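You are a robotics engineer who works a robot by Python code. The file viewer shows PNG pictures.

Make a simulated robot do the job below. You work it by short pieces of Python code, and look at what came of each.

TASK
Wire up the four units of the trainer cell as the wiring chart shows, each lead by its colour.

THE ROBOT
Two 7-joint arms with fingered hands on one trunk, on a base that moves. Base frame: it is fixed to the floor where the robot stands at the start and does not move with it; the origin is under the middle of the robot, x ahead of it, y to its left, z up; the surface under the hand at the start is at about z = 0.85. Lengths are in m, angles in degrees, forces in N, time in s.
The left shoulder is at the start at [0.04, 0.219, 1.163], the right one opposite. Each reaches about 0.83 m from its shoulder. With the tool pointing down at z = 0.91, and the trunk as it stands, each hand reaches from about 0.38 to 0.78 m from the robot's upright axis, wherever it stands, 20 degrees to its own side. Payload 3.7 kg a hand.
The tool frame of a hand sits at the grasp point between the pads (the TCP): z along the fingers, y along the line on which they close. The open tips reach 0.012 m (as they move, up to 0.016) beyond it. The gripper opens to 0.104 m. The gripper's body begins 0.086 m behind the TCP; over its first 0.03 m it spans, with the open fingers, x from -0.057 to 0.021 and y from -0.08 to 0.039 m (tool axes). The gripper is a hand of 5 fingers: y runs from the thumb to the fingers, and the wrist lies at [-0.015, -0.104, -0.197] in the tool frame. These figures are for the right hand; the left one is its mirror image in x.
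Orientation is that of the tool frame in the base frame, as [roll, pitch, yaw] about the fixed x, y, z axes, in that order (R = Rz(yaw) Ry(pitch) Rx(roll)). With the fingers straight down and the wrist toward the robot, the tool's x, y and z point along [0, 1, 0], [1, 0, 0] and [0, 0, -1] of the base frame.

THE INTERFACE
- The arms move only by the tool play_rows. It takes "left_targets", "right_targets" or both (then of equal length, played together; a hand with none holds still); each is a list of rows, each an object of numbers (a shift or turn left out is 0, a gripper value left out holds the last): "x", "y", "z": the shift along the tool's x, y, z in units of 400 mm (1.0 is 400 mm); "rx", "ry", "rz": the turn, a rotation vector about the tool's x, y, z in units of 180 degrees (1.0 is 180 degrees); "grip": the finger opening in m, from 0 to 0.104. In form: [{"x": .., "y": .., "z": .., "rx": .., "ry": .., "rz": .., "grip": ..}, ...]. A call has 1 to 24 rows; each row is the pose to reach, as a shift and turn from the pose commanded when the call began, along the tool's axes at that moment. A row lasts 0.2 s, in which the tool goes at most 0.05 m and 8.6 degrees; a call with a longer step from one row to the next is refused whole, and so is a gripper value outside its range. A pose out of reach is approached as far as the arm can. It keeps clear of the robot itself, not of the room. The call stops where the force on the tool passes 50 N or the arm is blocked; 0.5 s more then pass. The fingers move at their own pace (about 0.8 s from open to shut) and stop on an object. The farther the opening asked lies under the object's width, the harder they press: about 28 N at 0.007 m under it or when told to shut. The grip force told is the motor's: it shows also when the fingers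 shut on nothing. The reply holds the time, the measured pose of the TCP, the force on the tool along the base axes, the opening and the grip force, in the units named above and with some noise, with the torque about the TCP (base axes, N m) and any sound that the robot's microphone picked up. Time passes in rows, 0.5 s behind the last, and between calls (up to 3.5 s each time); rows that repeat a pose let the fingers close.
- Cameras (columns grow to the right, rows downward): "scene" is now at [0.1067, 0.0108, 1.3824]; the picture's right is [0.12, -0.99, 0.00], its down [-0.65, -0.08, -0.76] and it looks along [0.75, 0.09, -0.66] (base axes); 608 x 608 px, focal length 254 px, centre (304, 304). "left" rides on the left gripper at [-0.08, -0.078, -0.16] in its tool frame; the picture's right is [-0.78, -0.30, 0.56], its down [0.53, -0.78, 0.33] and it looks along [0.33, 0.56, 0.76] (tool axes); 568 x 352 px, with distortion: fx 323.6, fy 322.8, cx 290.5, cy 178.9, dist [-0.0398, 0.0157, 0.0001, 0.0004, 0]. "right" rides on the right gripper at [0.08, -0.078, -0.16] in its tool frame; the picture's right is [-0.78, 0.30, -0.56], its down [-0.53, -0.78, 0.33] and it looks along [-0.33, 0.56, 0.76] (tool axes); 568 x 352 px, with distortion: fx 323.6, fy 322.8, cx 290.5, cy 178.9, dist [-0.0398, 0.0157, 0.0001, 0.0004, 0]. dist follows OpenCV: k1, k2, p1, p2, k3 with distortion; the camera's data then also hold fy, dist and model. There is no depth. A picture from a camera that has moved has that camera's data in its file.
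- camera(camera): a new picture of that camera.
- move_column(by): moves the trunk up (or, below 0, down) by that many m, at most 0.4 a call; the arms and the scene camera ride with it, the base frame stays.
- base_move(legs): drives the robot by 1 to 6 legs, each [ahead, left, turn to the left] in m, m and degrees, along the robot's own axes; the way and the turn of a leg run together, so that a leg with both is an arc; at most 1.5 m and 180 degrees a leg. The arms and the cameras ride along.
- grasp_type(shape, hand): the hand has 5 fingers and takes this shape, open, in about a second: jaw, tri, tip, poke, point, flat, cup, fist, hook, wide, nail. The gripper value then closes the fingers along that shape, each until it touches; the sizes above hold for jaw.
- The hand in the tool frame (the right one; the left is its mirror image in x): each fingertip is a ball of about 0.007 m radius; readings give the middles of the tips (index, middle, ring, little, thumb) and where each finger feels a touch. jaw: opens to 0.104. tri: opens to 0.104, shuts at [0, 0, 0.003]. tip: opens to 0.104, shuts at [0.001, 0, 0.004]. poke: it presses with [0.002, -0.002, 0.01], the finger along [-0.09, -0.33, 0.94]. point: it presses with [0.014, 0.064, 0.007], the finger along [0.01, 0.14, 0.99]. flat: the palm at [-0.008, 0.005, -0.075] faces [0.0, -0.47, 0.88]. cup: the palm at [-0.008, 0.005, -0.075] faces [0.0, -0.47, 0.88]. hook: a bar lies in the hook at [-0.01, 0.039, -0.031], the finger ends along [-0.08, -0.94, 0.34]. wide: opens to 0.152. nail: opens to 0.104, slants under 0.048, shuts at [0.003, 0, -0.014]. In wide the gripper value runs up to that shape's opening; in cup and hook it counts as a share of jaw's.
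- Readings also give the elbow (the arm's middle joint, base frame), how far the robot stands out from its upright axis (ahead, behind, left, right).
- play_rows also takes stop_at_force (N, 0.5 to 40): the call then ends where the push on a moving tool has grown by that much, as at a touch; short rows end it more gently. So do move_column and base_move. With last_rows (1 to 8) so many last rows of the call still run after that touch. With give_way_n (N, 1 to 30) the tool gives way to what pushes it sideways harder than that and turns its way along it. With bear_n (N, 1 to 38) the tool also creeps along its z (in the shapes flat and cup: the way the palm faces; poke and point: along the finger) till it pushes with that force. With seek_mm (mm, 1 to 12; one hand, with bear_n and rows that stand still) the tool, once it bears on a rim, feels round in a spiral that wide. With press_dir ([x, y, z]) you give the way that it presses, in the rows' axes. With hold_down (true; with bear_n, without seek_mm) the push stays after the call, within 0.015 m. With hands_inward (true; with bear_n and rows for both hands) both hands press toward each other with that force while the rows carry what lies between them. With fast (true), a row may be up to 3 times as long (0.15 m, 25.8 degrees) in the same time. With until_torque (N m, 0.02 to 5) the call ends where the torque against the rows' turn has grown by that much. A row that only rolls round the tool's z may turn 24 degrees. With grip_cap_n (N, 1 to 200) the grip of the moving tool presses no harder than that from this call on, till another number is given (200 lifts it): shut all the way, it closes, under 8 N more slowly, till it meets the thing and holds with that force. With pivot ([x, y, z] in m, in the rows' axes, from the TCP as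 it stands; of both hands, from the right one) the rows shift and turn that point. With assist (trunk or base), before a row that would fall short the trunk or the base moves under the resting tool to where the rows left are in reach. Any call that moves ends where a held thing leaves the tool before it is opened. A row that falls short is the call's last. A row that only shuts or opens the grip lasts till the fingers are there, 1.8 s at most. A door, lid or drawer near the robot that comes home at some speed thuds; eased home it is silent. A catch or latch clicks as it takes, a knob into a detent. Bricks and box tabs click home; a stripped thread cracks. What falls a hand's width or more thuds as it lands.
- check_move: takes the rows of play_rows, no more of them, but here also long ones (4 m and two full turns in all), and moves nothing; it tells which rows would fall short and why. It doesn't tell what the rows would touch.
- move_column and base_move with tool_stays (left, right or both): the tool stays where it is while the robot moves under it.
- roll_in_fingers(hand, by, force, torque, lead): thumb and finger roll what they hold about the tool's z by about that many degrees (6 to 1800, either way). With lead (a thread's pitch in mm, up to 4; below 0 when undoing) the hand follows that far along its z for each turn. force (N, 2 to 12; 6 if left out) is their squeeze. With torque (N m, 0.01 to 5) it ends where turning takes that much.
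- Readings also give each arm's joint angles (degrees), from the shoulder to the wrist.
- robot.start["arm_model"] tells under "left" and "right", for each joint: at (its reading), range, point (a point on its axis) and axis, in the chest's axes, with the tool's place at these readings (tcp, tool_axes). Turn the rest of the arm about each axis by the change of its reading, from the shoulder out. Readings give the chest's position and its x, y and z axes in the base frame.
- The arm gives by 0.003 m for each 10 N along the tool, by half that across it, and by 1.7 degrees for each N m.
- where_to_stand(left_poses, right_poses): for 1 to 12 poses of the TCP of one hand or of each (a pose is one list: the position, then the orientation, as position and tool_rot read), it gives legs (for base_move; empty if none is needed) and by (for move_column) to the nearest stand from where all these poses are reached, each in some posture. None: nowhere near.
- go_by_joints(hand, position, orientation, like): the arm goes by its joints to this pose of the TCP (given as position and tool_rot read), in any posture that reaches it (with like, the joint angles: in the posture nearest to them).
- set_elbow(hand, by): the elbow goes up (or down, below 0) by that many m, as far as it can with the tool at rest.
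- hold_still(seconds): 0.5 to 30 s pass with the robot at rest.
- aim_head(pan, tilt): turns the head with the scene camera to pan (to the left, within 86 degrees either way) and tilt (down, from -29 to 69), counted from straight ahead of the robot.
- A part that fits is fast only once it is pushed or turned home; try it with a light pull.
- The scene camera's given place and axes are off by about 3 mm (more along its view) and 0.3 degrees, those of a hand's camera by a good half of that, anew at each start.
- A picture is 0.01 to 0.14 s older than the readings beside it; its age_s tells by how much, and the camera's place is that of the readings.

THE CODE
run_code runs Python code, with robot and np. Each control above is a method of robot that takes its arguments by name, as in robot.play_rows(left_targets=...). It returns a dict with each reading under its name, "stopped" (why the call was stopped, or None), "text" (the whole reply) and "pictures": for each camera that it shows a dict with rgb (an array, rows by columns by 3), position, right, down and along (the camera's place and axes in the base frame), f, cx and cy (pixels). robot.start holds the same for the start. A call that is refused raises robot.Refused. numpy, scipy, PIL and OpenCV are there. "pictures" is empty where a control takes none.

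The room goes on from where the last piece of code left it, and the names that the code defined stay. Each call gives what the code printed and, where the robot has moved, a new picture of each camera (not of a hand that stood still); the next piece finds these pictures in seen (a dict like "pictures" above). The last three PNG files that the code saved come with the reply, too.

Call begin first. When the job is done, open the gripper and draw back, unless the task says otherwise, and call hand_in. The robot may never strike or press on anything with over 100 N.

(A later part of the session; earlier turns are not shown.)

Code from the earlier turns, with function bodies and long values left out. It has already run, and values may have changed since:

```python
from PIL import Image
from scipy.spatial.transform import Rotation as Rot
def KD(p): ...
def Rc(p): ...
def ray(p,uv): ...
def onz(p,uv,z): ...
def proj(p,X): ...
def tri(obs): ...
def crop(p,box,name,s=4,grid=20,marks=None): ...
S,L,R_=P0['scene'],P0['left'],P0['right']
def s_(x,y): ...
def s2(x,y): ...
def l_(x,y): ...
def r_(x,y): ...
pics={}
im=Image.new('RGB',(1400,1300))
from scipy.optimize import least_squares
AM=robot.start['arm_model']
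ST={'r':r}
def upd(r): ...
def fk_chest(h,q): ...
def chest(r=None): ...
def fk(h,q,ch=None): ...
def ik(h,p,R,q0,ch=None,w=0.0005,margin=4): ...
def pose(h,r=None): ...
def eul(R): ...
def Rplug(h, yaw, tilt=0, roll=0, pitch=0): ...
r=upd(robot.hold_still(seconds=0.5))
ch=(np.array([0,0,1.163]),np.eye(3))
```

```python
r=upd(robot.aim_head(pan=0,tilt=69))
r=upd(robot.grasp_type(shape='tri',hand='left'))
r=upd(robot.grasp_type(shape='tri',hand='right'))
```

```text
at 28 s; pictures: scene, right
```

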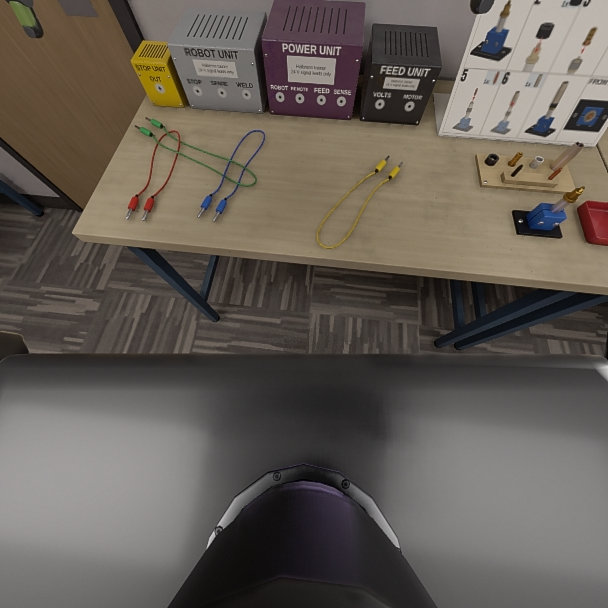

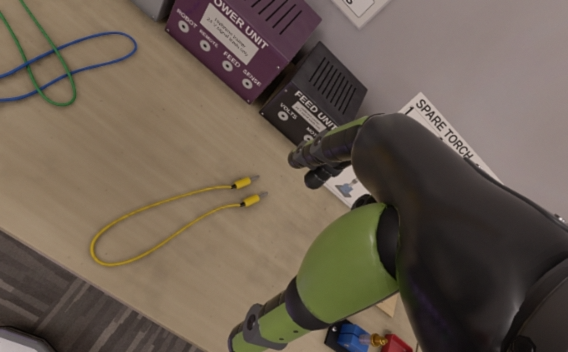

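```python
S1=seen['scene']
for n,uv,z in [('legL',(216,319),0),('legR',(440,344),0),('legR2',(458,347),0),('edgeL',(73,233),.853),('edgeM',(304,258),.853),('edgeR',(607,287),.853),('torchblue',(514,234),.853),('board',(481,186),.853),('card',(437,136),.853)]:
    print(n,onz(S1,uv,z))
for z in [0.2,0.3,0.4]: print(onz(S,(298,532),z),onz(S,(378,585),z))
CMD={}
def rows_to(h,targets,grip=None,step=0.04,astep=7.0,start=None):
    # targets: list of (p,R); rows relative to the commanded pose
    p0,R0=start or CMD[h]
    rows=[];pa,Ra=p0,R0
    for p,R in targets:
        p=np.array(p,float);rv=Rot.from_matrix(Ra.T@R).as_rotvec()
        n=int(max(1,np.ceil(np.linalg.norm(p-pa)/step-1e-6),np.ceil(np.degrees(np.linalg.norm(rv))/astep-1e-6)))
        for i in range(1,n+1):
            rows.append((pa+(p-pa)*i/n,Ra@Rot.from_rotvec(rv*i/n).as_matrix()))
        pa,Ra=p,R
    return rows
def enc(base,poses,grip=None):
    p0,R0=base;out=[]
    for p,R in poses:
        d=R0.T@(p-p0)/0.4;w=Rot.from_matrix(R0.T@R).as_rotvec()/np.pi
        o=dict(x=float(d[0]),y=float(d[1]),z=float(d[2]),rx=float(w[0]),ry=float(w[1]),rz=float(w[2]))
        if grip is not None:o['grip']=float(grip)
        out.append(o)
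    return out
def brief(h,r=None):
    r=r or ST['r']
    print(h,'t',r['clock'],'p',r[h+'_position'],'rot',r[h+'_tool_rot'],'F',r.get(h+'_mean force',r[h+'_ft_force']),'M',r[h+'_moment'],'w',r[h+'_width'],'g',r[h+'_grasp_force'],'q',np.round(r[h+'_joint angles']).astype(int).tolist(),'el',r[h+'_elbow'],'stop',r['stopped'])
    ex=[k for k in r if k not in KNOWN]
    for k in ex: print('   ',k,':',r[k])
KNOWN=set(robot.start.keys())|{'left_mean force','right_mean force',"right joints allow a turn about the tool's z of","left joints allow a turn about the tool's z of"}
def mv(h,targets,grip=None,step=0.04,astep=7.0,quiet=False,hold=0,**kw):
    if isinstance(targets,tuple): targets=[targets]
    CMD[h]=pose(h)
    poses=rows_to(h,targets,step=step,astep=astep); poses+= [poses[-1]]*hold
    while poses:
        n=len(poses); k=int(np.ceil(n/np.ceil(n/20)))
        ch_,poses=poses[:k],poses[k:]
        r=upd(robot.play_rows(**{h+'_targets':enc(pose(h),ch_,grip)},**kw))
        e=np.linalg.norm(pose(h)[0]-ch_[-1][0])
        if r['stopped'] or e>0.012:
            print('!! stopped/short',r['stopped'],e);break
    if not quiet: brief(h)
    return r
def chk(h,targets,**kw):
    if isinstance(targets,tuple): targets=[targets]
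    CMD[h]=pose(h)
    poses=rows_to(h,targets,step=0.12,astep=25)
    print(robot.check_move(**{h+'_targets':enc(pose(h),poses)})['text'])
def cam(c): return robot.camera(camera=c)['pictures'][c]
brief('left');brief('right')
```

```text
legL [0.5119 0.4883 0.    ]
legR [ 0.3709 -0.7288  0.    ]
legR2 [ 0.3547 -0.8217  0.    ]
edgeL [0.4485 0.5399 0.853 ]
edgeM [0.381  0.0002 0.853 ]
edgeR [ 0.3092 -0.6488  0.853 ]
torchblue [ 0.4455 -0.4903  0.853 ]
board [ 0.5921 -0.4501  0.853 ]
card [ 0.7754 -0.3729  0.853 ]
[0.2528 0.0489 0.2   ] [ 0.1594 -0.2158  0.2   ]
[0.2405 0.0457 0.3   ] [ 0.1549 -0.1967  0.3   ]
[0.2281 0.0425 0.4   ] [ 0.1505 -0.1775  0.4   ]
left t 28.4 p [0.4961, 0.2788, 1.2125] rot [-179.9, 0.1, 90.0] F [0.1, 0.3, 0.7] M [-0.05, 0.0, 0.02] w 0.1022 g 0.0 q [95, 48, -46, 97, 70, -110, 37] el [0.2586, 0.4475, 1.1961] stop None
right t 28.4 p [0.4062, -0.1257, 1.2623] rot [-179.7, 0.1, 90.1] F [-0.2, 0.4, -0.3] M [-0.02, 0.01, 0.0] w 0.1015 g 0.0 q [119, 35, -65, 106, 90, -112, 69] el [0.2691, -0.3862, 1.3015] stop None
at 28 s; pictures: none, as the robot has not moved
```

```python
r=upd(robot.base_move(legs=[[0.16,0.0,-6]]))
print(r['text'])
r=upd(robot.aim_head(pan=10,tilt=42))
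S2=cam('scene');L2=cam('left');R2=cam('right')
crop(S2,(150,170,480,330),'a.png',4)
```

```text
clock: 30.6
left_position: [0.6821, 0.2176, 1.2117]
left_tool_rot: [-179.8, 0.1, 84.2]
left_ft_force: [0.9, 0.3, 0.1]
left_moment: [0.01, 0.0, -0.01]
left_width: 0.1022
left_grasp_force: 0.1
left_shape: tri
left_fingertips: [[-0.0084, 0.0579, 0.003], [0.0088, 0.0591, 0.0043], [0.0249, -0.0073, -0.0547], [0.0361, -0.0079, -0.0617], [0.0004, -0.0596, 0.002]]
left_joint angles: [94.7, 48.0, -45.6, 97.2, 70.4, -110.5, 37.4]
left_elbow: [0.4651, 0.4068, 1.1973]
right_position: [0.5527, -0.1748, 1.2609]
right_tool_rot: [-179.8, 0.0, 84.2]
right_ft_force: [-0.3, 0.2, -0.6]
right_moment: [0.0, -0.01, 0.0]
right_width: 0.1037
right_grasp_force: 0.1
right_shape: tri
right_fingertips: [[0.0089, 0.0579, 0.003], [-0.0091, 0.0583, 0.0041], [-0.0248, -0.0066, -0.0554], [-0.0358, -0.0084, -0.0623], [0.0, -0.0595, 0.002]]
right_joint angles: [119.4, 35.4, -64.6, 105.6, 89.6, -111.7, 68.6]
right_elbow: [0.3906, -0.4192, 1.3022]
trunk travel left (down, up): [-0.4, 0.071]
robot x, y, heading: [0.1607, -0.0127, -5.9]
stands out: [0.572, 0.343, 0.525, 0.46]
chest position: [0.165, -0.0073, 1.1628]
chest axes: [[0.9948, -0.1022, -0.0028], [0.1022, 0.9948, -0.0006], [0.0028, 0.0003, 1.0]]
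head pan, tilt: [0.0, 68.7]
at 32 s; pictures: scene, right, left, a.png
```

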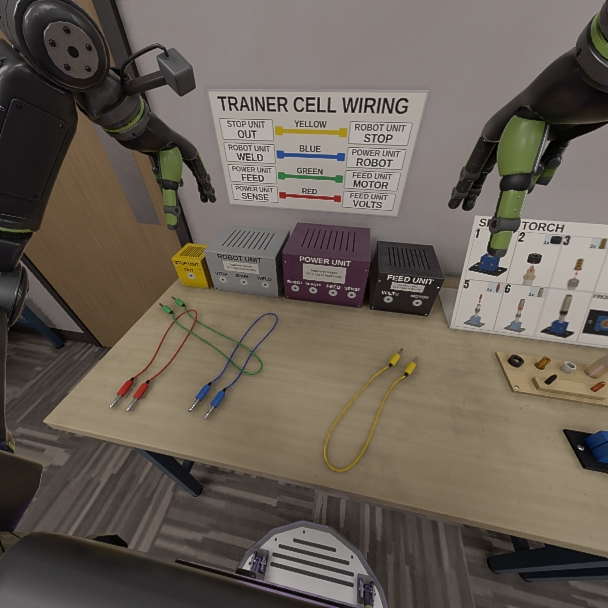

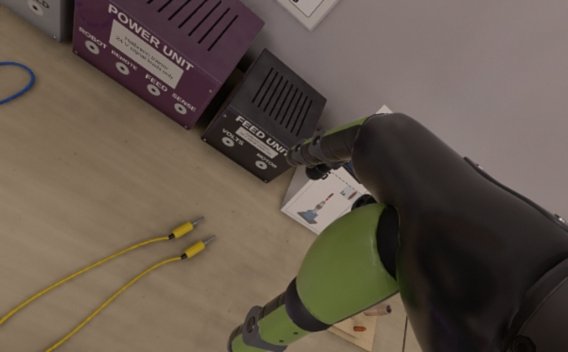

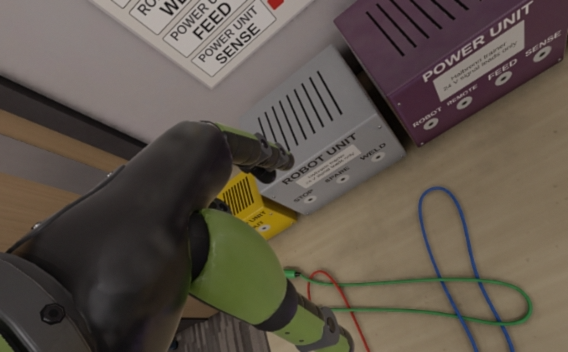

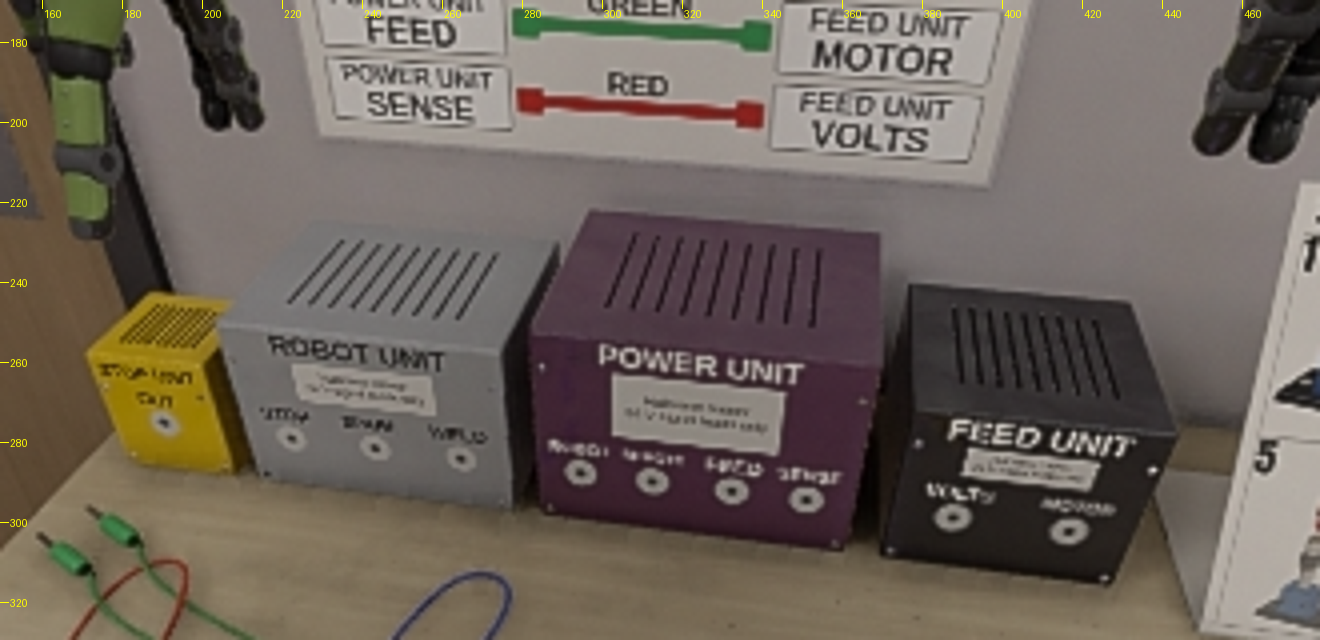

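```python
crop(L2,(220,0,568,260),'a.png',4)
crop(R2,(0,0,340,200),'b.png',4)
```

```text
at 32 s; pictures: a.png, b.png
```

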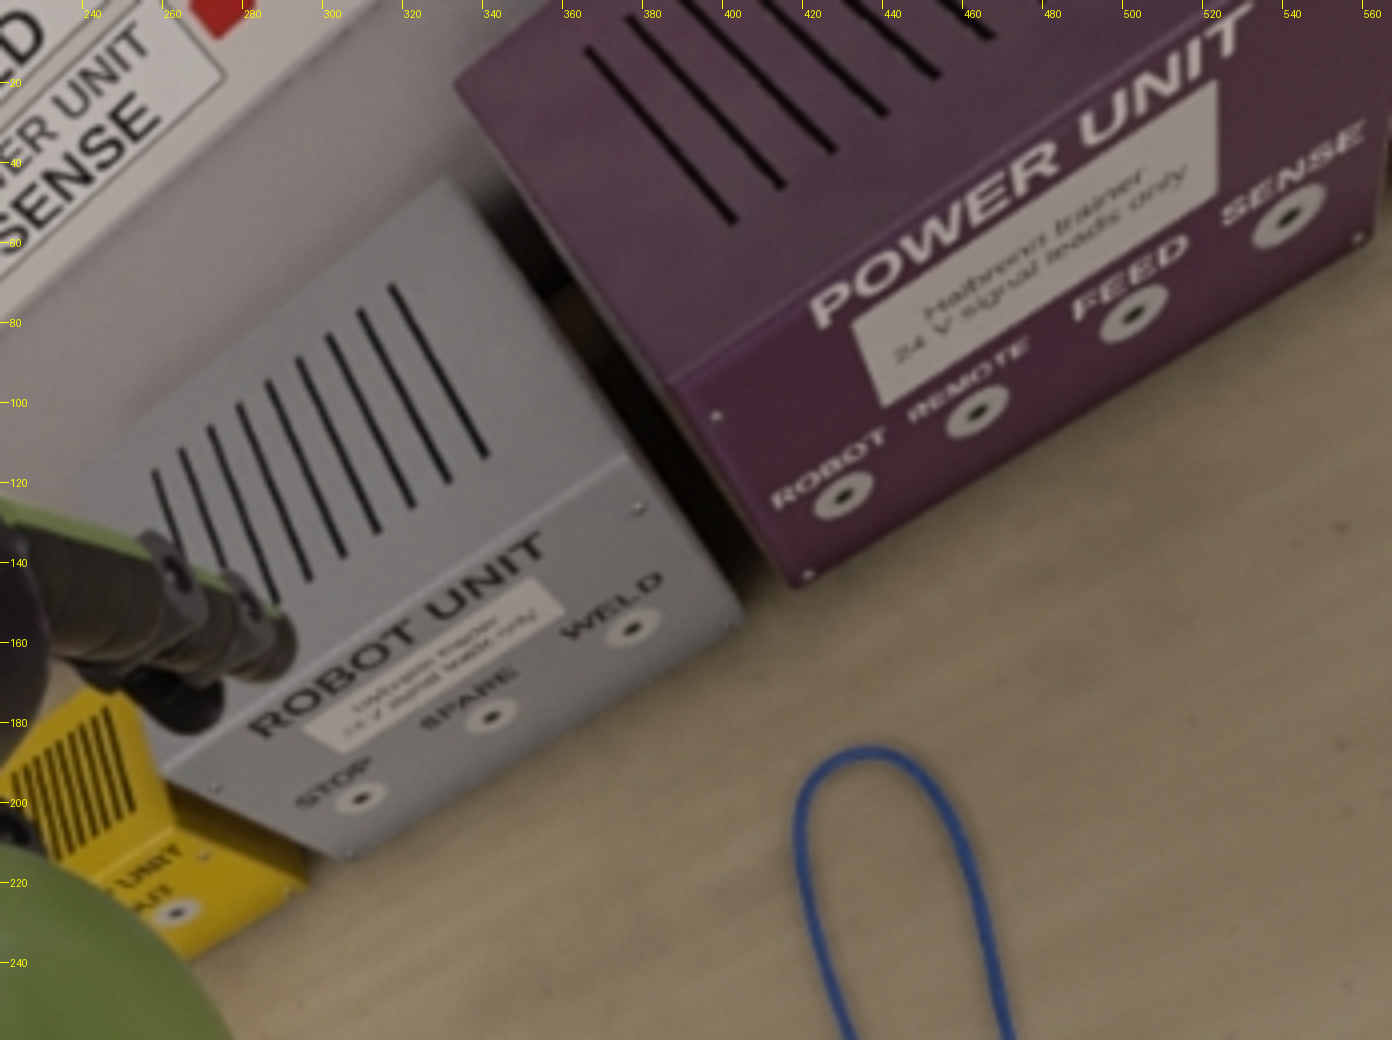

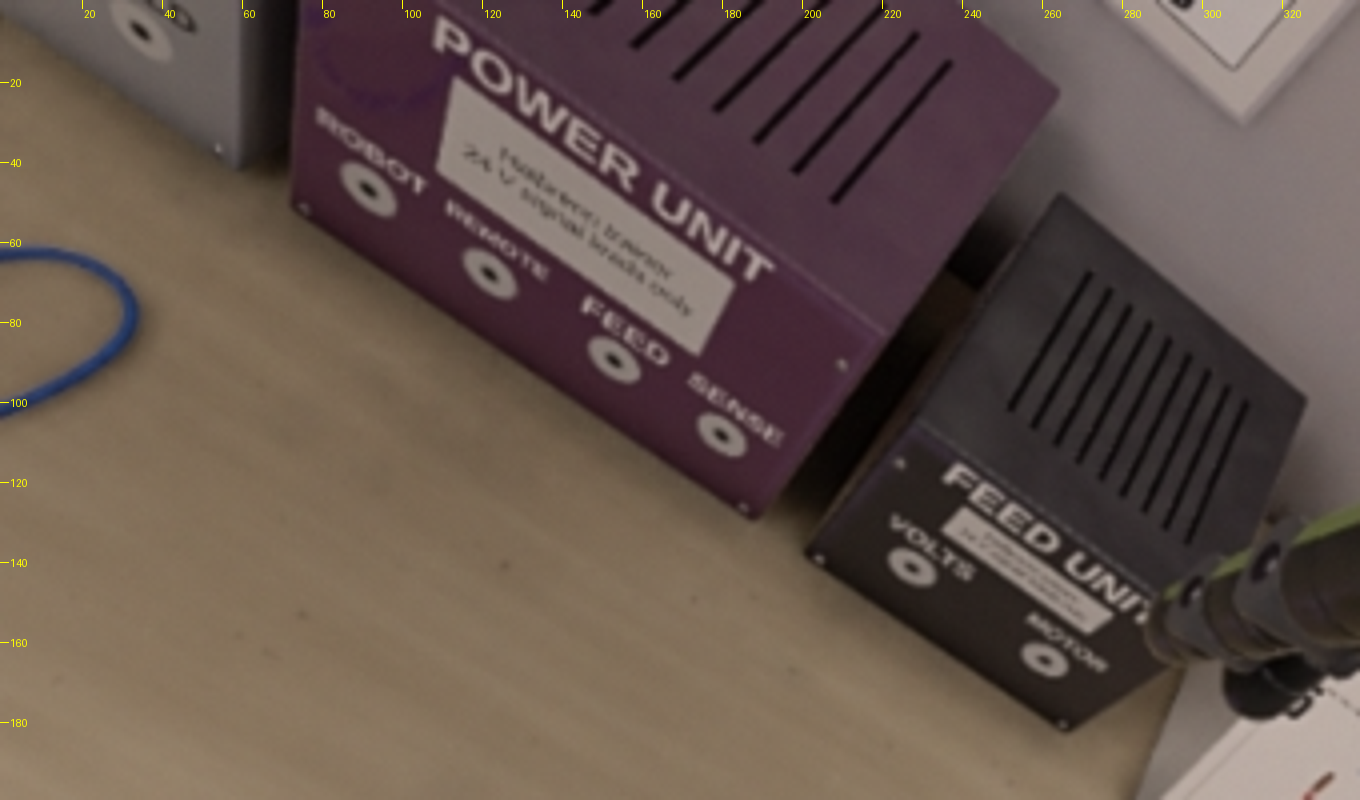

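```python
def sS(x,y): return (S2,(150+x/4-.5,170+y/4-.5))
def sL(x,y): return (L2,(220+x/4-.5,y/4-.5))
def sR(x,y): return (R2,(x/4-.5,y/4-.5))
ob2={'OUT':[sS(164,422),sL(176,913)],'STOP':[sS(292,438),sL(362,798)],'SPARE':[sS(375,447),sL(491,717)],'WELD':[sS(460,458),sL(632,628),sR(142,31)],
'ROBOT':[sS(581,472),sL(843,496),sR(369,189)],'REMOTE':[sS(652,481),sL(977,412),sR(490,273)],'FEED':[sS(732,491),sL(1134,314),sR(614,359)],'SENSE':[sS(806,499),sL(1290,216),sR(722,435)],
'VOLTS':[sS(953,517),sR(912,567)],'MOTOR':[sS(1069,531),sR(1045,659)],
'p_scr_bl':[sS(550,508),sL(809,575),sR(304,209)],'p_scr_br':[sS(836,544),sL(1358,237),sR(743,508)],'p_scr_tl':[sS(542,367),sL(716,415)],'p_scr_tr':[sS(863,401),sR(842,364)],
'p_lab_tl':[sS(612,374),sL(851,323),sR(455,76)],'p_lab_tr':[sS(785,391),sL(1217,79),sR(736,283)],'p_lab_bl':[sS(612,435),sL(886,408),sR(437,173)],'p_lab_br':[sS(779,454),sL(1218,192),sR(699,356)],
'p_top_fl':[sS(530,330),sL(668,382)],'p_top_fr':[sS(880,365),sR(887,333)],'p_top_bl':[sS(590,211),sL(454,84)],'p_top_br':[sS(881,234),sR(1060,92)],
'f_scr_bl':[sS(890,551),sR(819,559)],'f_scr_tl':[sS(918,443),sR(900,463)],'f_scr_br':[sS(1105,578),sR(1064,724)],'f_top_bl':[sS(909,284),sR(1061,193)],
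'r_scr_tr':[sS(493,388),sL(639,508)],'r_scr_br':[sS(503,500),sL(730,624),sR(218,148)],'r_top_fl':[sS(217,320),sL(160,772)],'r_top_br':[sS(560,243),sL(446,175)],
'y_scr_tr':[sS(200,397),sL(204,856)],'y_scr_br':[sS(226,467),sL(288,891)]}
X2={}
for k,o in ob2.items():
    X2[k],e=tri(o);print(k,X2[k],np.abs(e).max())
```

```text
OUT [0.9093 0.4098 0.9022] 0.6
STOP [0.8972 0.3013 0.9006] 0.6
SPARE [0.889  0.2324 0.9015] 0.7
WELD [0.8798 0.164  0.9033] 1.4
ROBOT [0.8692 0.0702 0.9031] 1.4
REMOTE [0.8634 0.0159 0.9023] 1.4
FEED [ 0.8568 -0.0436  0.9017] 1.6
SENSE [ 0.8502 -0.0981  0.9022] 1.2
VOLTS [ 0.8416 -0.2034  0.8989] 1.0
MOTOR [ 0.8345 -0.2845  0.8966] 0.9
p_scr_bl [0.8711 0.0956 0.8643] 1.2
p_scr_br [ 0.8475 -0.1243  0.862 ] 1.3
p_scr_tl [0.8747 0.0944 0.9898] 0.7
p_scr_tr [ 0.8486 -0.1246  0.9916] 1.5
p_lab_tl [0.8668 0.0455 0.9933] 1.7
p_lab_tr [ 0.8532 -0.0732  0.9933] 1.5
p_lab_bl [0.8651 0.0452 0.9413] 1.0
p_lab_br [ 0.8536 -0.0741  0.9396] 1.5
p_top_fl [0.8773 0.1017 1.0176] 0.7
p_top_fr [ 0.8533 -0.1323  1.0172] 1.4
p_top_bl [1.0747 0.0789 1.0146] 1.0
p_top_br [ 1.0439 -0.1547  1.0196] 1.6
f_scr_bl [ 0.8457 -0.1667  0.8589] 0.7
f_scr_tl [ 0.8436 -0.1669  0.962 ] 0.9
f_scr_br [ 0.8313 -0.3219  0.8552] 0.9
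f_top_bl [ 1.025  -0.1808  0.9865] 1.1
r_scr_tr [0.8811 0.1326 0.966 ] 0.8
r_scr_br [0.8732 0.1324 0.8685] 1.3
r_top_fl [0.8998 0.3358 1.0031] 0.9
r_top_br [1.0639 0.1037 0.9907] 0.9
y_scr_tr [0.9047 0.3699 0.9312] 0.5
y_scr_br [0.9068 0.37   0.8602] 1.0
at 32 s; pictures: none, as the robot has not moved
```

```python
YAW=-6.5
r=mv('left',(np.array([0.62,0.33,1.02]),Rplug('left',-96)),grip=0.02)
L3=cam('left')
crop(L3,(220,0,568,352),'a.png',3.5)
```

```text
left t 33.6 p [0.6189, 0.3281, 1.0207] rot [-179.9, 0.2, 84.2] F [0.1, -0.1, -0.2] M [0.02, 0.01, 0.0] w 0.0215 g 2.5 q [64, 89, -53, 122, 75, -69, 35] el [0.279, 0.5199, 1.1701] stop None
at 34 s; pictures: scene, left, a.png
```

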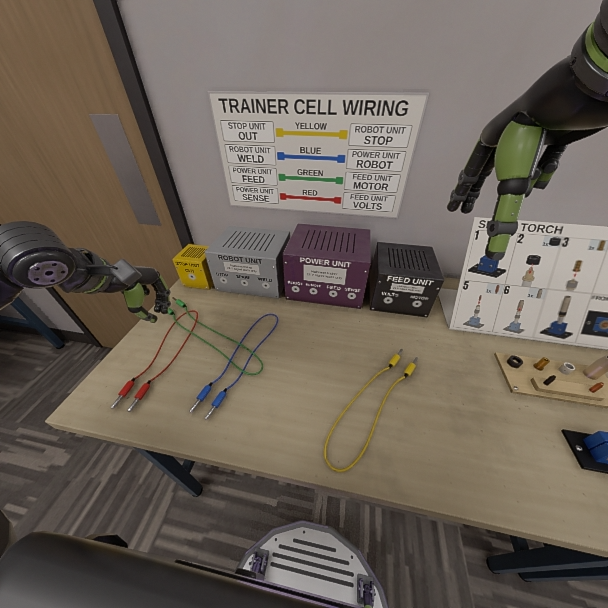

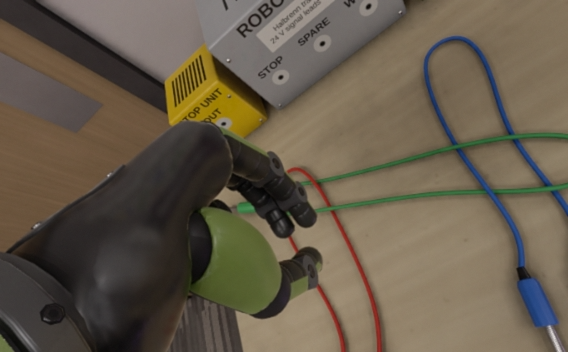

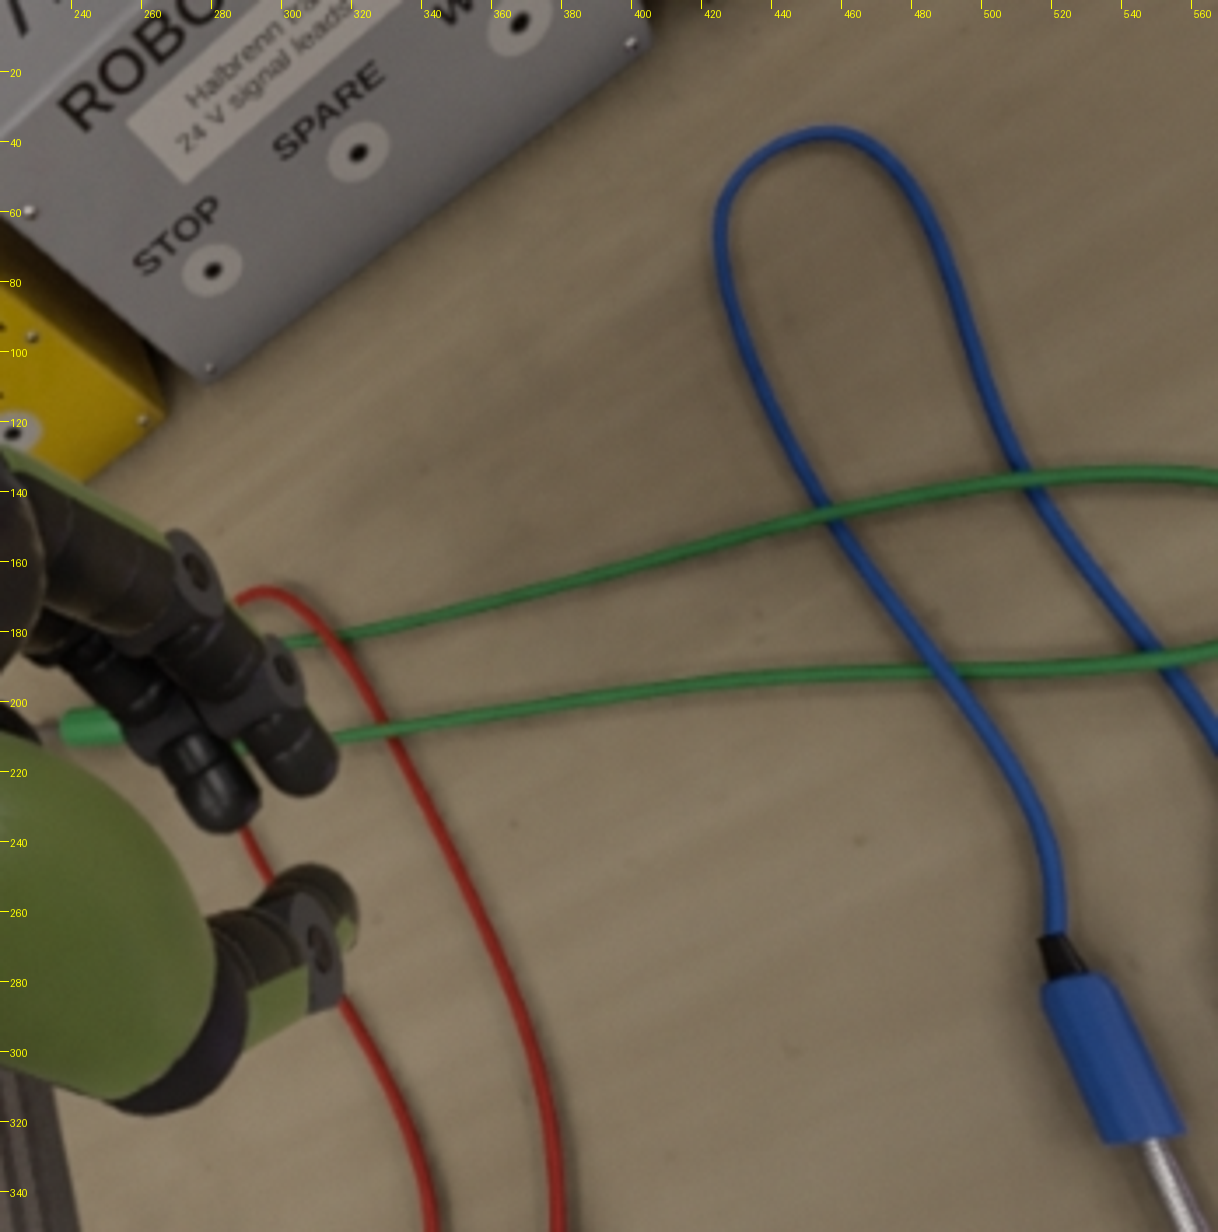

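```python
ZT=0.852
def plen(p,pts): 
    X=np.array([onz(p,uv,ZT+.002) for uv in pts]);return np.linalg.norm(np.diff(X,axis=0),axis=1).sum()
print('blue',plen(L,[l_(*a) for a in [(857,925),(864,850),(822,752),(775,645),(737,500),(736,420),(765,375),(810,358),(855,385),(877,450),(897,630),(950,760),(978,840),(970,900)]]))
print('red',plen(L,[l_(*a) for a in [(459,1135),(462,1070),(420,950),(350,820),(330,720),(345,675),(380,655),(420,685),(465,762),(530,940),(546,1040),(541,1103)]]))
print('green',plen(L,[l_(*a) for a in [(292,744),(335,765),(400,770),(700,748),(950,760),(1020,745),(1055,700),(1030,655),(950,634),(780,640),(430,694),(350,691),(308,670)]]))
print('yellow',plen(R_,[r_(*a) for a in [(812,658),(740,663),(600,700),(440,762),(345,828),(321,880),(340,918),(390,933),(480,910),(600,835),(740,745),(800,723),(843,720)]]))
def l3(x,y): return (220+x/3.5-.5,y/3.5-.5)
for a in [(1040,990),(1108,975),(1103,1143),(1187,1130),(1143,1142),(1163,1138)]: print(onz(L3,l3(*a),ZT+.008))
```

```text
blue 0.5470541598909845
red 0.5098316473440765
green 0.7157198140345786
yellow 0.5689366037390846
[0.5549 0.2434 0.86  ]
[0.551  0.2303 0.86  ]
[0.5245 0.254  0.86  ]
[0.5199 0.2393 0.86  ]
[0.5215 0.2476 0.86  ]
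[0.5206 0.244  0.86  ]
at 34 s; pictures: none, as the robot has not moved
```

```python
def campose(h,p,R):
    s=1 if h=='right' else -1
    if h not in CAMT:
        pic=cam(h);pp,RR=pose(h,upd(robot.hold_still(seconds=0.5)))
        CAMT[h]=(RR.T@(pic['position']-pp),RR.T@Rc(pic),pic)
    t,Q,pic=CAMT[h];M=R@Q
    d=dict(pic);d.update(position=p+R@t,right=M[:,0],down=M[:,1],along=M[:,2]);return d
CAMT={}
for h in ['left','right']: campose(h,*pose(h));print(CAMT[h][:2])
q0=np.array(ST['r']['right_joint angles'])
for yaw,tilt,roll in [(170,30,0),(180,30,0),(160,45,0),(150,50,0),(140,60,0),(180,20,20)]:
    p=np.array([0.52,-0.2,1.08]);Rr=Rplug('right',yaw,tilt,roll)
    q,e,a=ik('right',p,Rr,q0);c=campose('right',p,Rr)
    print(yaw,tilt,np.round(q),round(e,3),c['position'],c['along'],proj(c,[[0.25,0,0.85],[0.25,0,0.5],[0.38,0,0.85],[0.25,0,1.0]]).round())
```

```text
(array([-0.0796, -0.079 , -0.1594]), array([[-0.7771,  0.5346,  0.3321],
       [-0.2946, -0.7752,  0.5588],
       [ 0.5562,  0.3364,  0.7599]]))
(array([ 0.0784, -0.077 , -0.1613]), array([[-0.7764, -0.5351, -0.333 ],
       [ 0.2967, -0.7765,  0.556 ],
       [-0.5561,  0.3329,  0.7616]]))
170 30 [  69.   40.  -43.   93.  120. -105.  -15.] 0.0 [ 0.5192 -0.278   1.2589] [ 0.0056  0.5636 -0.8261] [[116. 152.]
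 [167. 241.]
 [199. 165.]
 [ 71.  71.]]
180 30 [  71.   36.  -44.   88.  121. -111.  -21.] 0.0 [ 0.5327 -0.277   1.2589] [-0.0924  0.556  -0.8261] [[151. 135.]
 [188. 228.]
 [226. 158.]
 [120.  54.]]
160 45 [  64.   41.  -40.   89.  125. -103.   -4.] 0.0 [ 0.5487 -0.2924  1.2495] [-0.0946  0.6261 -0.774 ] [[139. 214.]
 [213. 289.]
 [216. 204.]
 [ 79. 151.]]
150 50 [ 60.  46. -39.  92. 126. -96.   2.] 0.0 [ 0.5448 -0.3033  1.2437] [-0.0419  0.6662 -0.7446] [[134. 254.]
 [221. 320.]
 [210. 230.]
 [ 62. 200.]]
140 60 [ 52.  49. -34.  95. 129. -89.   9.] 0.0 [ 0.5475 -0.3236  1.2285] [-0.0203  0.7428 -0.6692] [[154. 309.]
 [258. 363.]
 [225. 267.]
 [ 74. 265.]]
180 20 [  84.   36.  -59.   96.  113. -111.  -18.] 0.0 [ 0.5015 -0.2114  1.2739] [ 0.0525  0.2387 -0.9697] [[139.  35.]
 [183. 125.]
 [224.  71.]
 [ 90. -63.]]
at 35 s; pictures: scene, left
```

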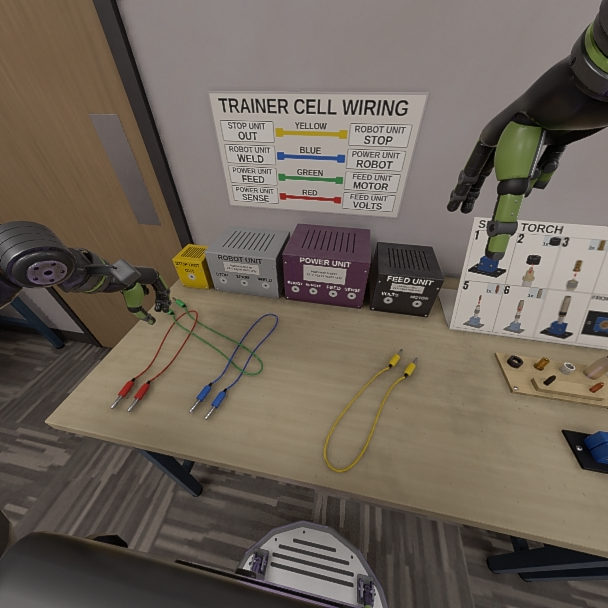

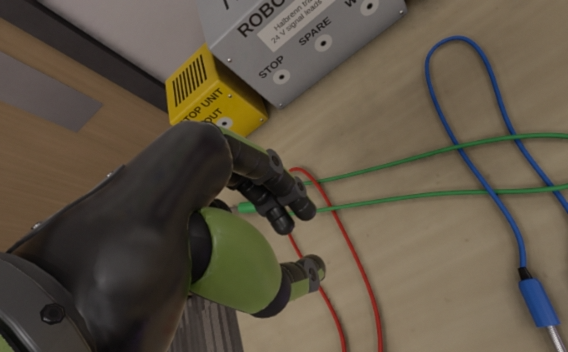

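```python
r=mv('right',(np.array([0.5,-0.2,1.08]),Rplug('right',160,45)),grip=0.02)
R4=cam('right')
crop(R4,(0,0,400,352),'a.png',3,marks=proj(R4,[[0.165,0,0.85],[0.265,-0.01,0.85],[0.315,-0.015,0.85],[0.165,0,0.3],[0.415,-0.03,0.3]]))
```

```text
right t 37.6 p [0.4976, -0.2013, 1.0809] rot [179.7, -45.1, 160.3] F [-0.2, 1.3, -0.7] M [0.0, 0.01, 0.02] w 0.0183 g 0.0 q [71, 50, -54, 95, 134, -94, -8] el [0.3621, -0.4844, 1.1049] stop None
at 38 s; pictures: scene, right, a.png
```

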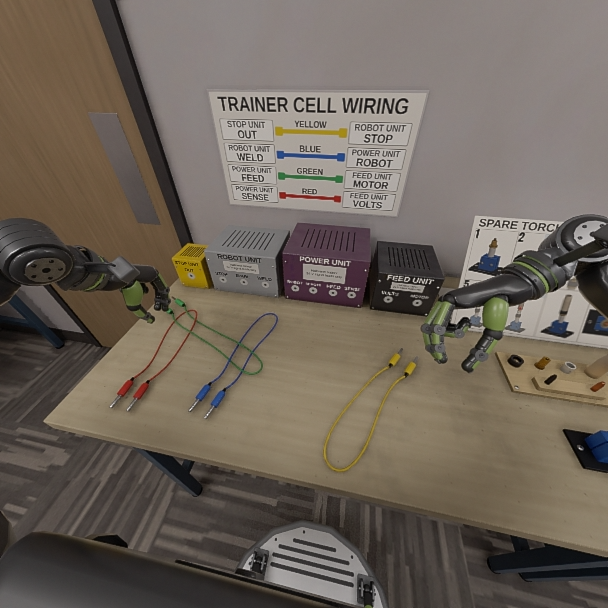

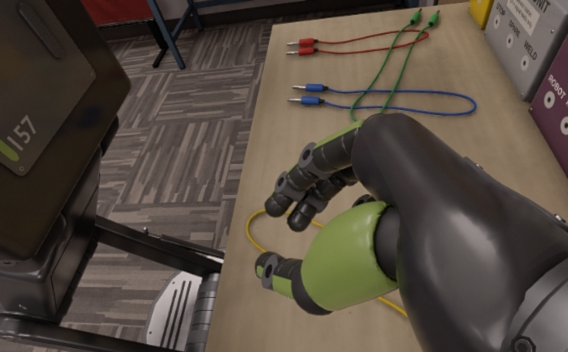

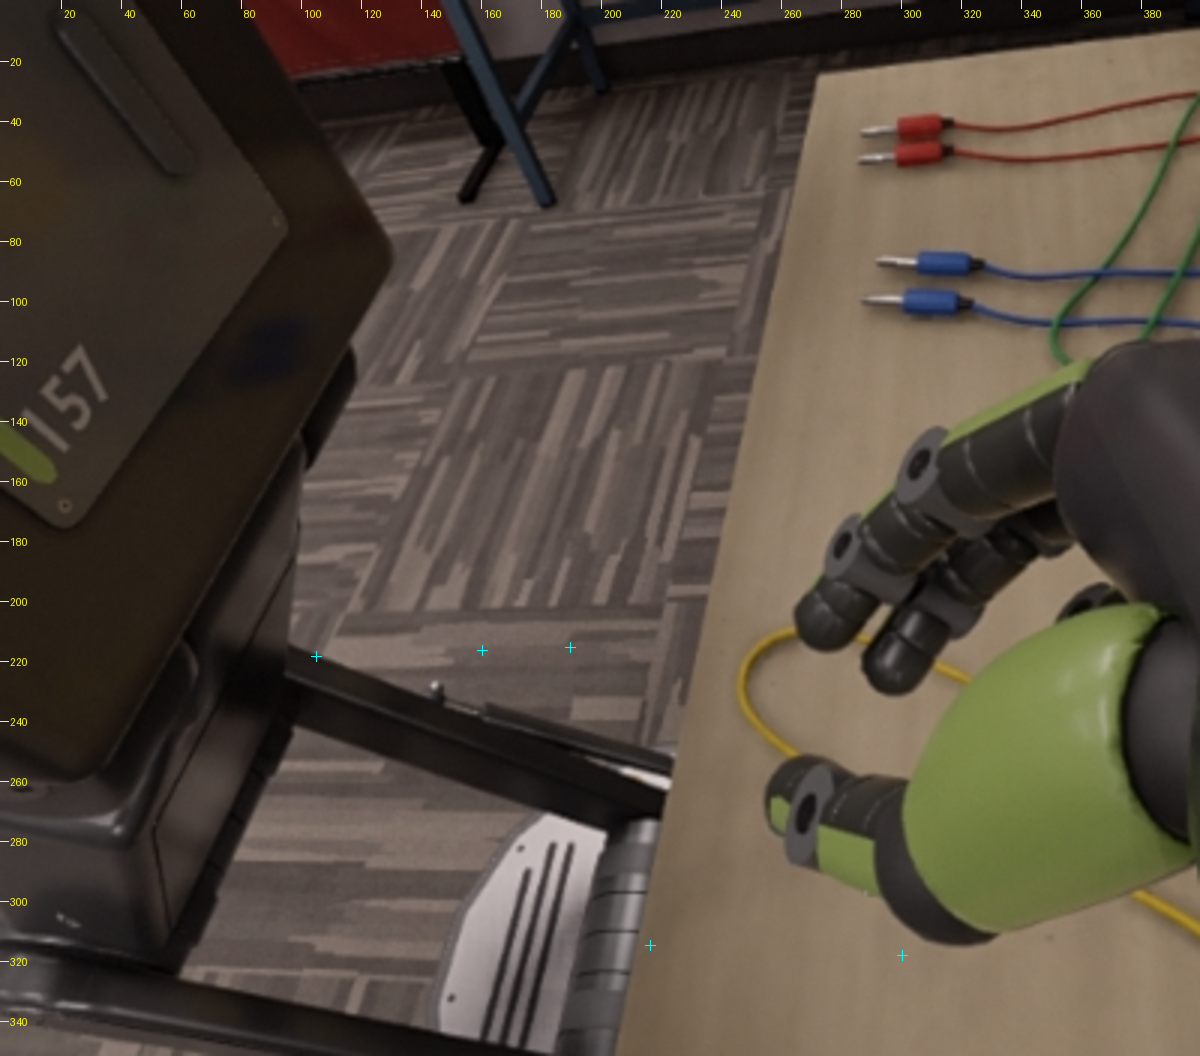

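```python
r=mv('right',(np.array([0.44,-0.2,0.98]),Rplug('right',160,45)),grip=0.02)
R5=cam('right')
crop(R5,(0,0,400,352),'a.png',3)
```

```text
right t 38.7 p [0.4417, -0.1992, 0.9805] rot [179.9, -45.1, 160.1] F [0.0, 0.3, -0.6] M [0.01, 0.02, 0.01] w 0.0183 g 0.1 q [55, 59, -55, 108, 129, -84, -16] el [0.3002, -0.5079, 1.075] stop None
at 39 s; pictures: scene, right, a.png
```

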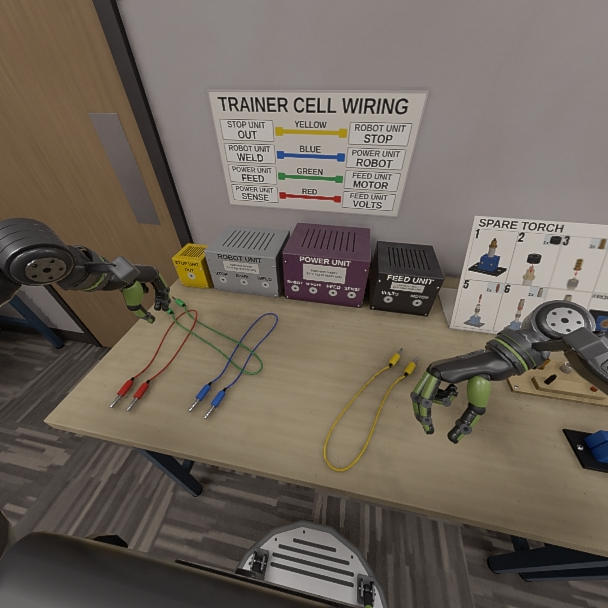

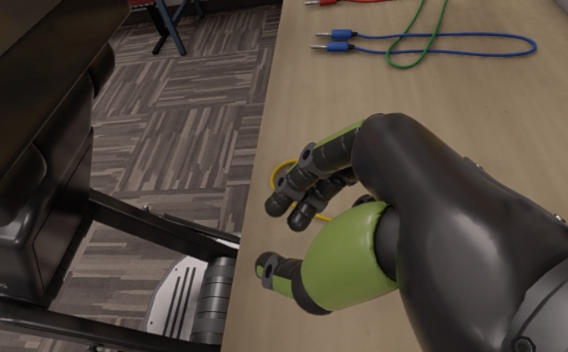

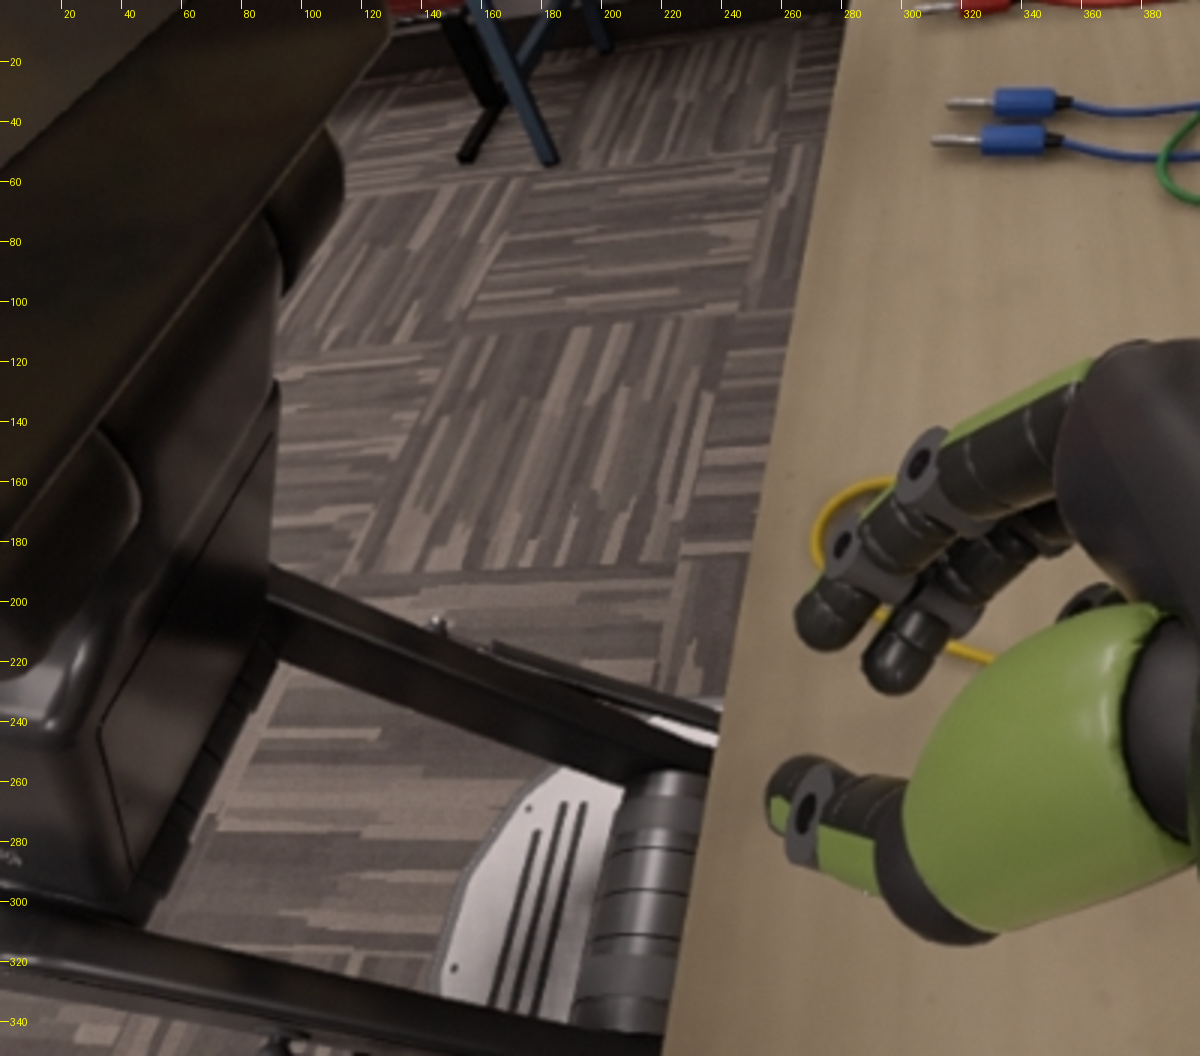

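```python
def t3(p,x,y): return (p,(x/3-.5,y/3-.5))
c,C=chest()
for n,a,b in [('bolt',(436,690),(437,625)),('scr1',(520,848),(529,808)),('scr2',(451,997),(454,968)),('lowcorner',(156,833),(100,735)),('logo',(67,919),(8,858)),('lowc2',(168,945),(132,870)),('postjoin',(290,645),(272,565)),('knob',(354,380),(345,190))]:
    X,e=tri([t3(R4,*a),t3(R5,*b)]);print(n,X,C.T@(X-c)+[0,0,c[2]],e)
```

```text
bolt [0.0105 0.1859 0.5203] [-0.1714  0.1774  0.5202] [array([-0.2,  0. ]), array([ 0.2, -0. ])]
scr1 [-0.0274  0.1425  0.2368] [-0.2043  0.1306  0.2367] [array([0., 0.]), array([-0., -0.])]
scr2 [-0.0971 -0.0061  0.2007] [-0.2585 -0.0243  0.2004] [array([-0.1,  0. ]), array([ 0.1, -0. ])]
lowcorner [ 0.0964 -0.0899  0.8372] [-0.0582 -0.0883  0.8371] [array([-0.5,  0.3]), array([ 0.6, -0.3])]
logo [-0.0695 -0.0825  0.7151] [-0.2237 -0.0978  0.7148] [array([-0.5,  0.4]), array([ 0.6, -0.4])]
lowc2 [ 0.0658 -0.1221  0.768 ] [-0.0852 -0.1235  0.7679] [array([ 1.3, -0.7]), array([-1.6,  0.8])]
postjoin [-0.0375  0.1554  0.6594] [-0.2162  0.1421  0.6592] [array([-0.5,  0.1]), array([ 0.6, -0.1])]
knob [0.224  0.0944 0.9579] [0.0499 0.1079 0.958 ] [array([0.1, 0. ]), array([-0.2, -0. ])]
at 39 s; pictures: none, as the robot has not moved
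```

```python
SOCK={k:X2[k].copy() for k in ['OUT','STOP','SPARE','WELD','ROBOT','REMOTE','FEED','SENSE','VOLTS','MOTOR']}
A=np.array([np.cos(np.radians(YAW)),np.sin(np.radians(YAW)),0]);B=np.array([-A[1],A[0],0]);U=np.array([0,0,1.])
def chat(x,y,hd,z=1.163): return np.array([x+.003,y,z]),Rot.from_euler('z',hd,degrees=True).as_matrix()
def edge(y): return 0.381+0.117*y
def tryik(h,p,R,ch):
    q,e,a=ik(h,np.array(p),R,np.array([55,20,-45,70,20,-80,90.]),ch)
    return np.round(q).astype(int).tolist(),round(e,3),fk(h,q,ch)[2][3].round(2)
for h,s,stands in [('left','OUT',[(0.27,0.15,-6),(0.27,0.1,-6),(0.27,0.15,-20)]),('left','STOP',[(0.27,0.15,-6),(0.27,0.05,-6)]),('right','WELD',[(0.24,0.25,-6),(0.24,0.25,10),(0.27,0.15,10)]),('right','FEED',[(0.27,0.15,-6)]),('right','MOTOR',[(0.24,-0.05,-6)])]:
    for st in stands:
        for roll in [0,20,40]:
            rr=roll if h=='right' else -roll
            print(h,s,st,roll,*tryik(h,SOCK[s]-0.02*A,Rplug(h,YAW,10,rr),chat(*st)))
print(Rplug('right',0,10,30))
print('yellow pick')
for st in [(0.22,-0.15,-6),(0.22,-0.25,-6),(0.24,-0.1,-20),(0.24,-0.1,-30)]:
    print(st,*tryik('left',[0.66,-0.2,0.863],Rplug('left',-35,10),chat(*st)))
```

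```text
left OUT (0.27, 0.15, -6) 0 [65, 33, -60, 77, 28, -111, 119] 0.0 [0.6  0.5  1.06]
left OUT (0.27, 0.15, -6) 20 [54, 31, -32, 76, 27, -110, 106] 0.0 [0.58 0.49 1.01]
left OUT (0.27, 0.15, -6) 40 [52, 33, -22, 70, 43, -105, 103] 0.0 [0.57 0.51 1.01]
left OUT (0.27, 0.1, -6) 0 [55, 34, -42, 78, 15, -111, 106] 0.0 [0.58 0.45 1.02]
left OUT (0.27, 0.1, -6) 20 [53, 36, -30, 74, 30, -107, 102] 0.0 [0.57 0.47 1.02]
left OUT (0.27, 0.1, -6) 40 [53, 37, -21, 65, 45, -103, 97] 0.0 [0.57 0.48 1.02]
left OUT (0.27, 0.15, -20) 0 [62, 58, -63, 92, 41, -111, 130] 0.0 [0.63 0.53 1.08]
left OUT (0.27, 0.15, -20) 20 [39, 52, -21, 90, 39, -111, 115] 0.0 [0.6  0.53 1.02]
left OUT (0.27, 0.15, -20) 40 [32, 48, 0, 84, 47, -109, 106] 0.0 [0.59 0.52 0.99]
left STOP (0.27, 0.15, -6) 0 [77, 23, -82, 73, 45, -111, 137] 0.0 [0.64 0.44 1.1 ]
left STOP (0.27, 0.15, -6) 20 [61, 25, -49, 77, 37, -111, 125] 0.0 [0.61 0.46 1.04]
left STOP (0.27, 0.15, -6) 40 [51, 23, -24, 77, 38, -109, 114] 0.0 [0.59 0.45 0.99]
left STOP (0.27, 0.05, -6) 0 [68, 35, -67, 80, 35, -111, 125] 0.0 [0.6  0.4  1.07]
left STOP (0.27, 0.05, -6) 20 [53, 32, -34, 80, 30, -111, 110] 0.0 [0.58 0.4  1.01]
left STOP (0.27, 0.05, -6) 40 [50, 33, -21, 74, 43, -107, 105] 0.0 [0.57 0.41 1.  ]
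right WELD (0.24, 0.25, -6) 0 [82, -19, -89, 21, 50, -100, 132] 0.007 [0.56 0.12 1.13]
right WELD (0.24, 0.25, -6) 20 [70, -11, -42, 40, 17, -106, 126] 0.0 [0.56 0.07 1.07]
right WELD (0.24, 0.25, -6) 40 [62, -3, -33, 55, 27, -102, 126] 0.0 [0.55 0.02 1.03]
right WELD (0.24, 0.25, 10) 0 [84, 11, -93, 54, 61, -111, 150] 0.0 [0.63 0.05 1.13]
right WELD (0.24, 0.25, 10) 20 [70, 21, -62, 69, 48, -111, 147] 0.0 [ 0.62 -0.01  1.07]
right WELD (0.24, 0.25, 10) 40 [52, 19, -27, 78, 34, -111, 135] 0.0 [ 0.58 -0.01  0.99]
right WELD (0.27, 0.15, 10) 0 [85, -6, -98, 41, 67, -111, 154] 0.0 [0.65 0.04 1.14]
right WELD (0.27, 0.15, 10) 20 [74, 9, -69, 64, 52, -111, 158] 0.0 [ 0.65 -0.04  1.08]
right WELD (0.27, 0.15, 10) 40 [54, 10, -36, 79, 35, -111, 148] 0.0 [ 0.62 -0.06  0.99]
right FEED (0.27, 0.15, -6) 0 [82, 10, -90, 65, 54, -111, 145] 0.0 [ 0.59 -0.14  1.12]
right FEED (0.27, 0.15, -6) 20 [67, 17, -60, 74, 43, -111, 137] 0.0 [ 0.57 -0.18  1.05]
right FEED (0.27, 0.15, -6) 40 [52, 14, -29, 78, 34, -111, 124] 0.0 [ 0.53 -0.17  0.99]
right MOTOR (0.24, -0.05, -6) 0 [78, 14, -83, 65, 46, -111, 139] 0.0 [ 0.56 -0.36  1.1 ]
right MOTOR (0.24, -0.05, -6) 20 [63, 19, -52, 73, 36, -111, 129] 0.0 [ 0.53 -0.39  1.04]
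right MOTOR (0.24, -0.05, -6) 40 [52, 17, -26, 75, 34, -109, 118] 0.0 [ 0.5  -0.38  0.99]
[[ 0.9848  0.      0.1736]
 [-0.0868 -0.866   0.4924]
 [ 0.1504 -0.5    -0.8529]]
yellow pick
(0.22, -0.15, -6) [80, 3, -100, 96, 55, -111, 156] 0.0 [0.59 0.03 1.11]
(0.22, -0.25, -6) [79, 22, -100, 113, 51, -111, 155] 0.0 [0.59 0.03 1.1 ]
(0.24, -0.1, -20) [83, 9, -103, 100, 65, -111, 168] 0.004 [0.66 0.01 1.12]
(0.24, -0.1, -30) [83, 23, -101, 107, 67, -111, 168] 0.014 [0.69 0.01 1.12]
at 39 s; pictures: none, as the robot has not moved
```

```python
def base(): return np.array(ST['r']['robot x, y, heading'])
def rob2w(v):
    x,y,hd=base();return np.array([x,y,0])+Rot.from_euler('z',hd,degrees=True).apply(v)
def drive(x,y,hd,**kw):
    b=base();d=Rot.from_euler('z',-b[2],degrees=True).apply([x-b[0],y-b[1],0])
    r=upd(robot.base_move(legs=[[float(d[0]),float(d[1]),float(hd-b[2])]],**kw));print('base',r['robot x, y, heading'],r['stopped'],r['clock']);return r
def park(h,z=1.12,**kw):
    s=1 if h=='left' else -1
    return mv(h,(rob2w([0.42,0.3*s,z]),Rplug(h,base()[2]-90*s)),**kw)
r=mv('right',(np.array([0.47,-0.22,1.06]),Rplug('right',150,35)),quiet=True)
park('right',1.15)
mv('left',(np.array([0.62,0.25,1.04]),Rplug('left',-70,8)))
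drive(0.19,-0.30,-6.5)
r=upd(robot.aim_head(pan=15,tilt=48))
brief('left')
```

```text
right t 42.7 p [0.5464, -0.3551, 1.1491] rot [-179.7, 0.1, 83.9] F [0.3, 0.5, 0.5] M [-0.02, -0.02, -0.03] w 0.0183 g 0.1 q [88, 69, -49, 119, 81, -101, 45] el [0.2784, -0.5329, 1.1754] stop None
left t 44.5 p [0.6199, 0.2508, 1.0387] rot [179.8, 8.3, 109.7] F [0.1, -0.6, -0.1] M [0.05, 0.04, 0.01] w 0.0186 g 0.1 q [68, 73, -51, 130, 62, -93, 78] el [0.3576, 0.494, 1.1415] stop None
base [0.193, -0.2968, -6.1] None 47.2
left t 48.2 p [0.6493, -0.0393, 1.0391] rot [179.9, 8.2, 109.2] F [-0.5, 0.1, 0.0] M [0.0, -0.02, 0.01] w 0.0186 g 0.1 q [69, 73, -51, 130, 62, -93, 78] el [0.3868, 0.2017, 1.1372] stop None
at 48 s; pictures: scene, right, left
```

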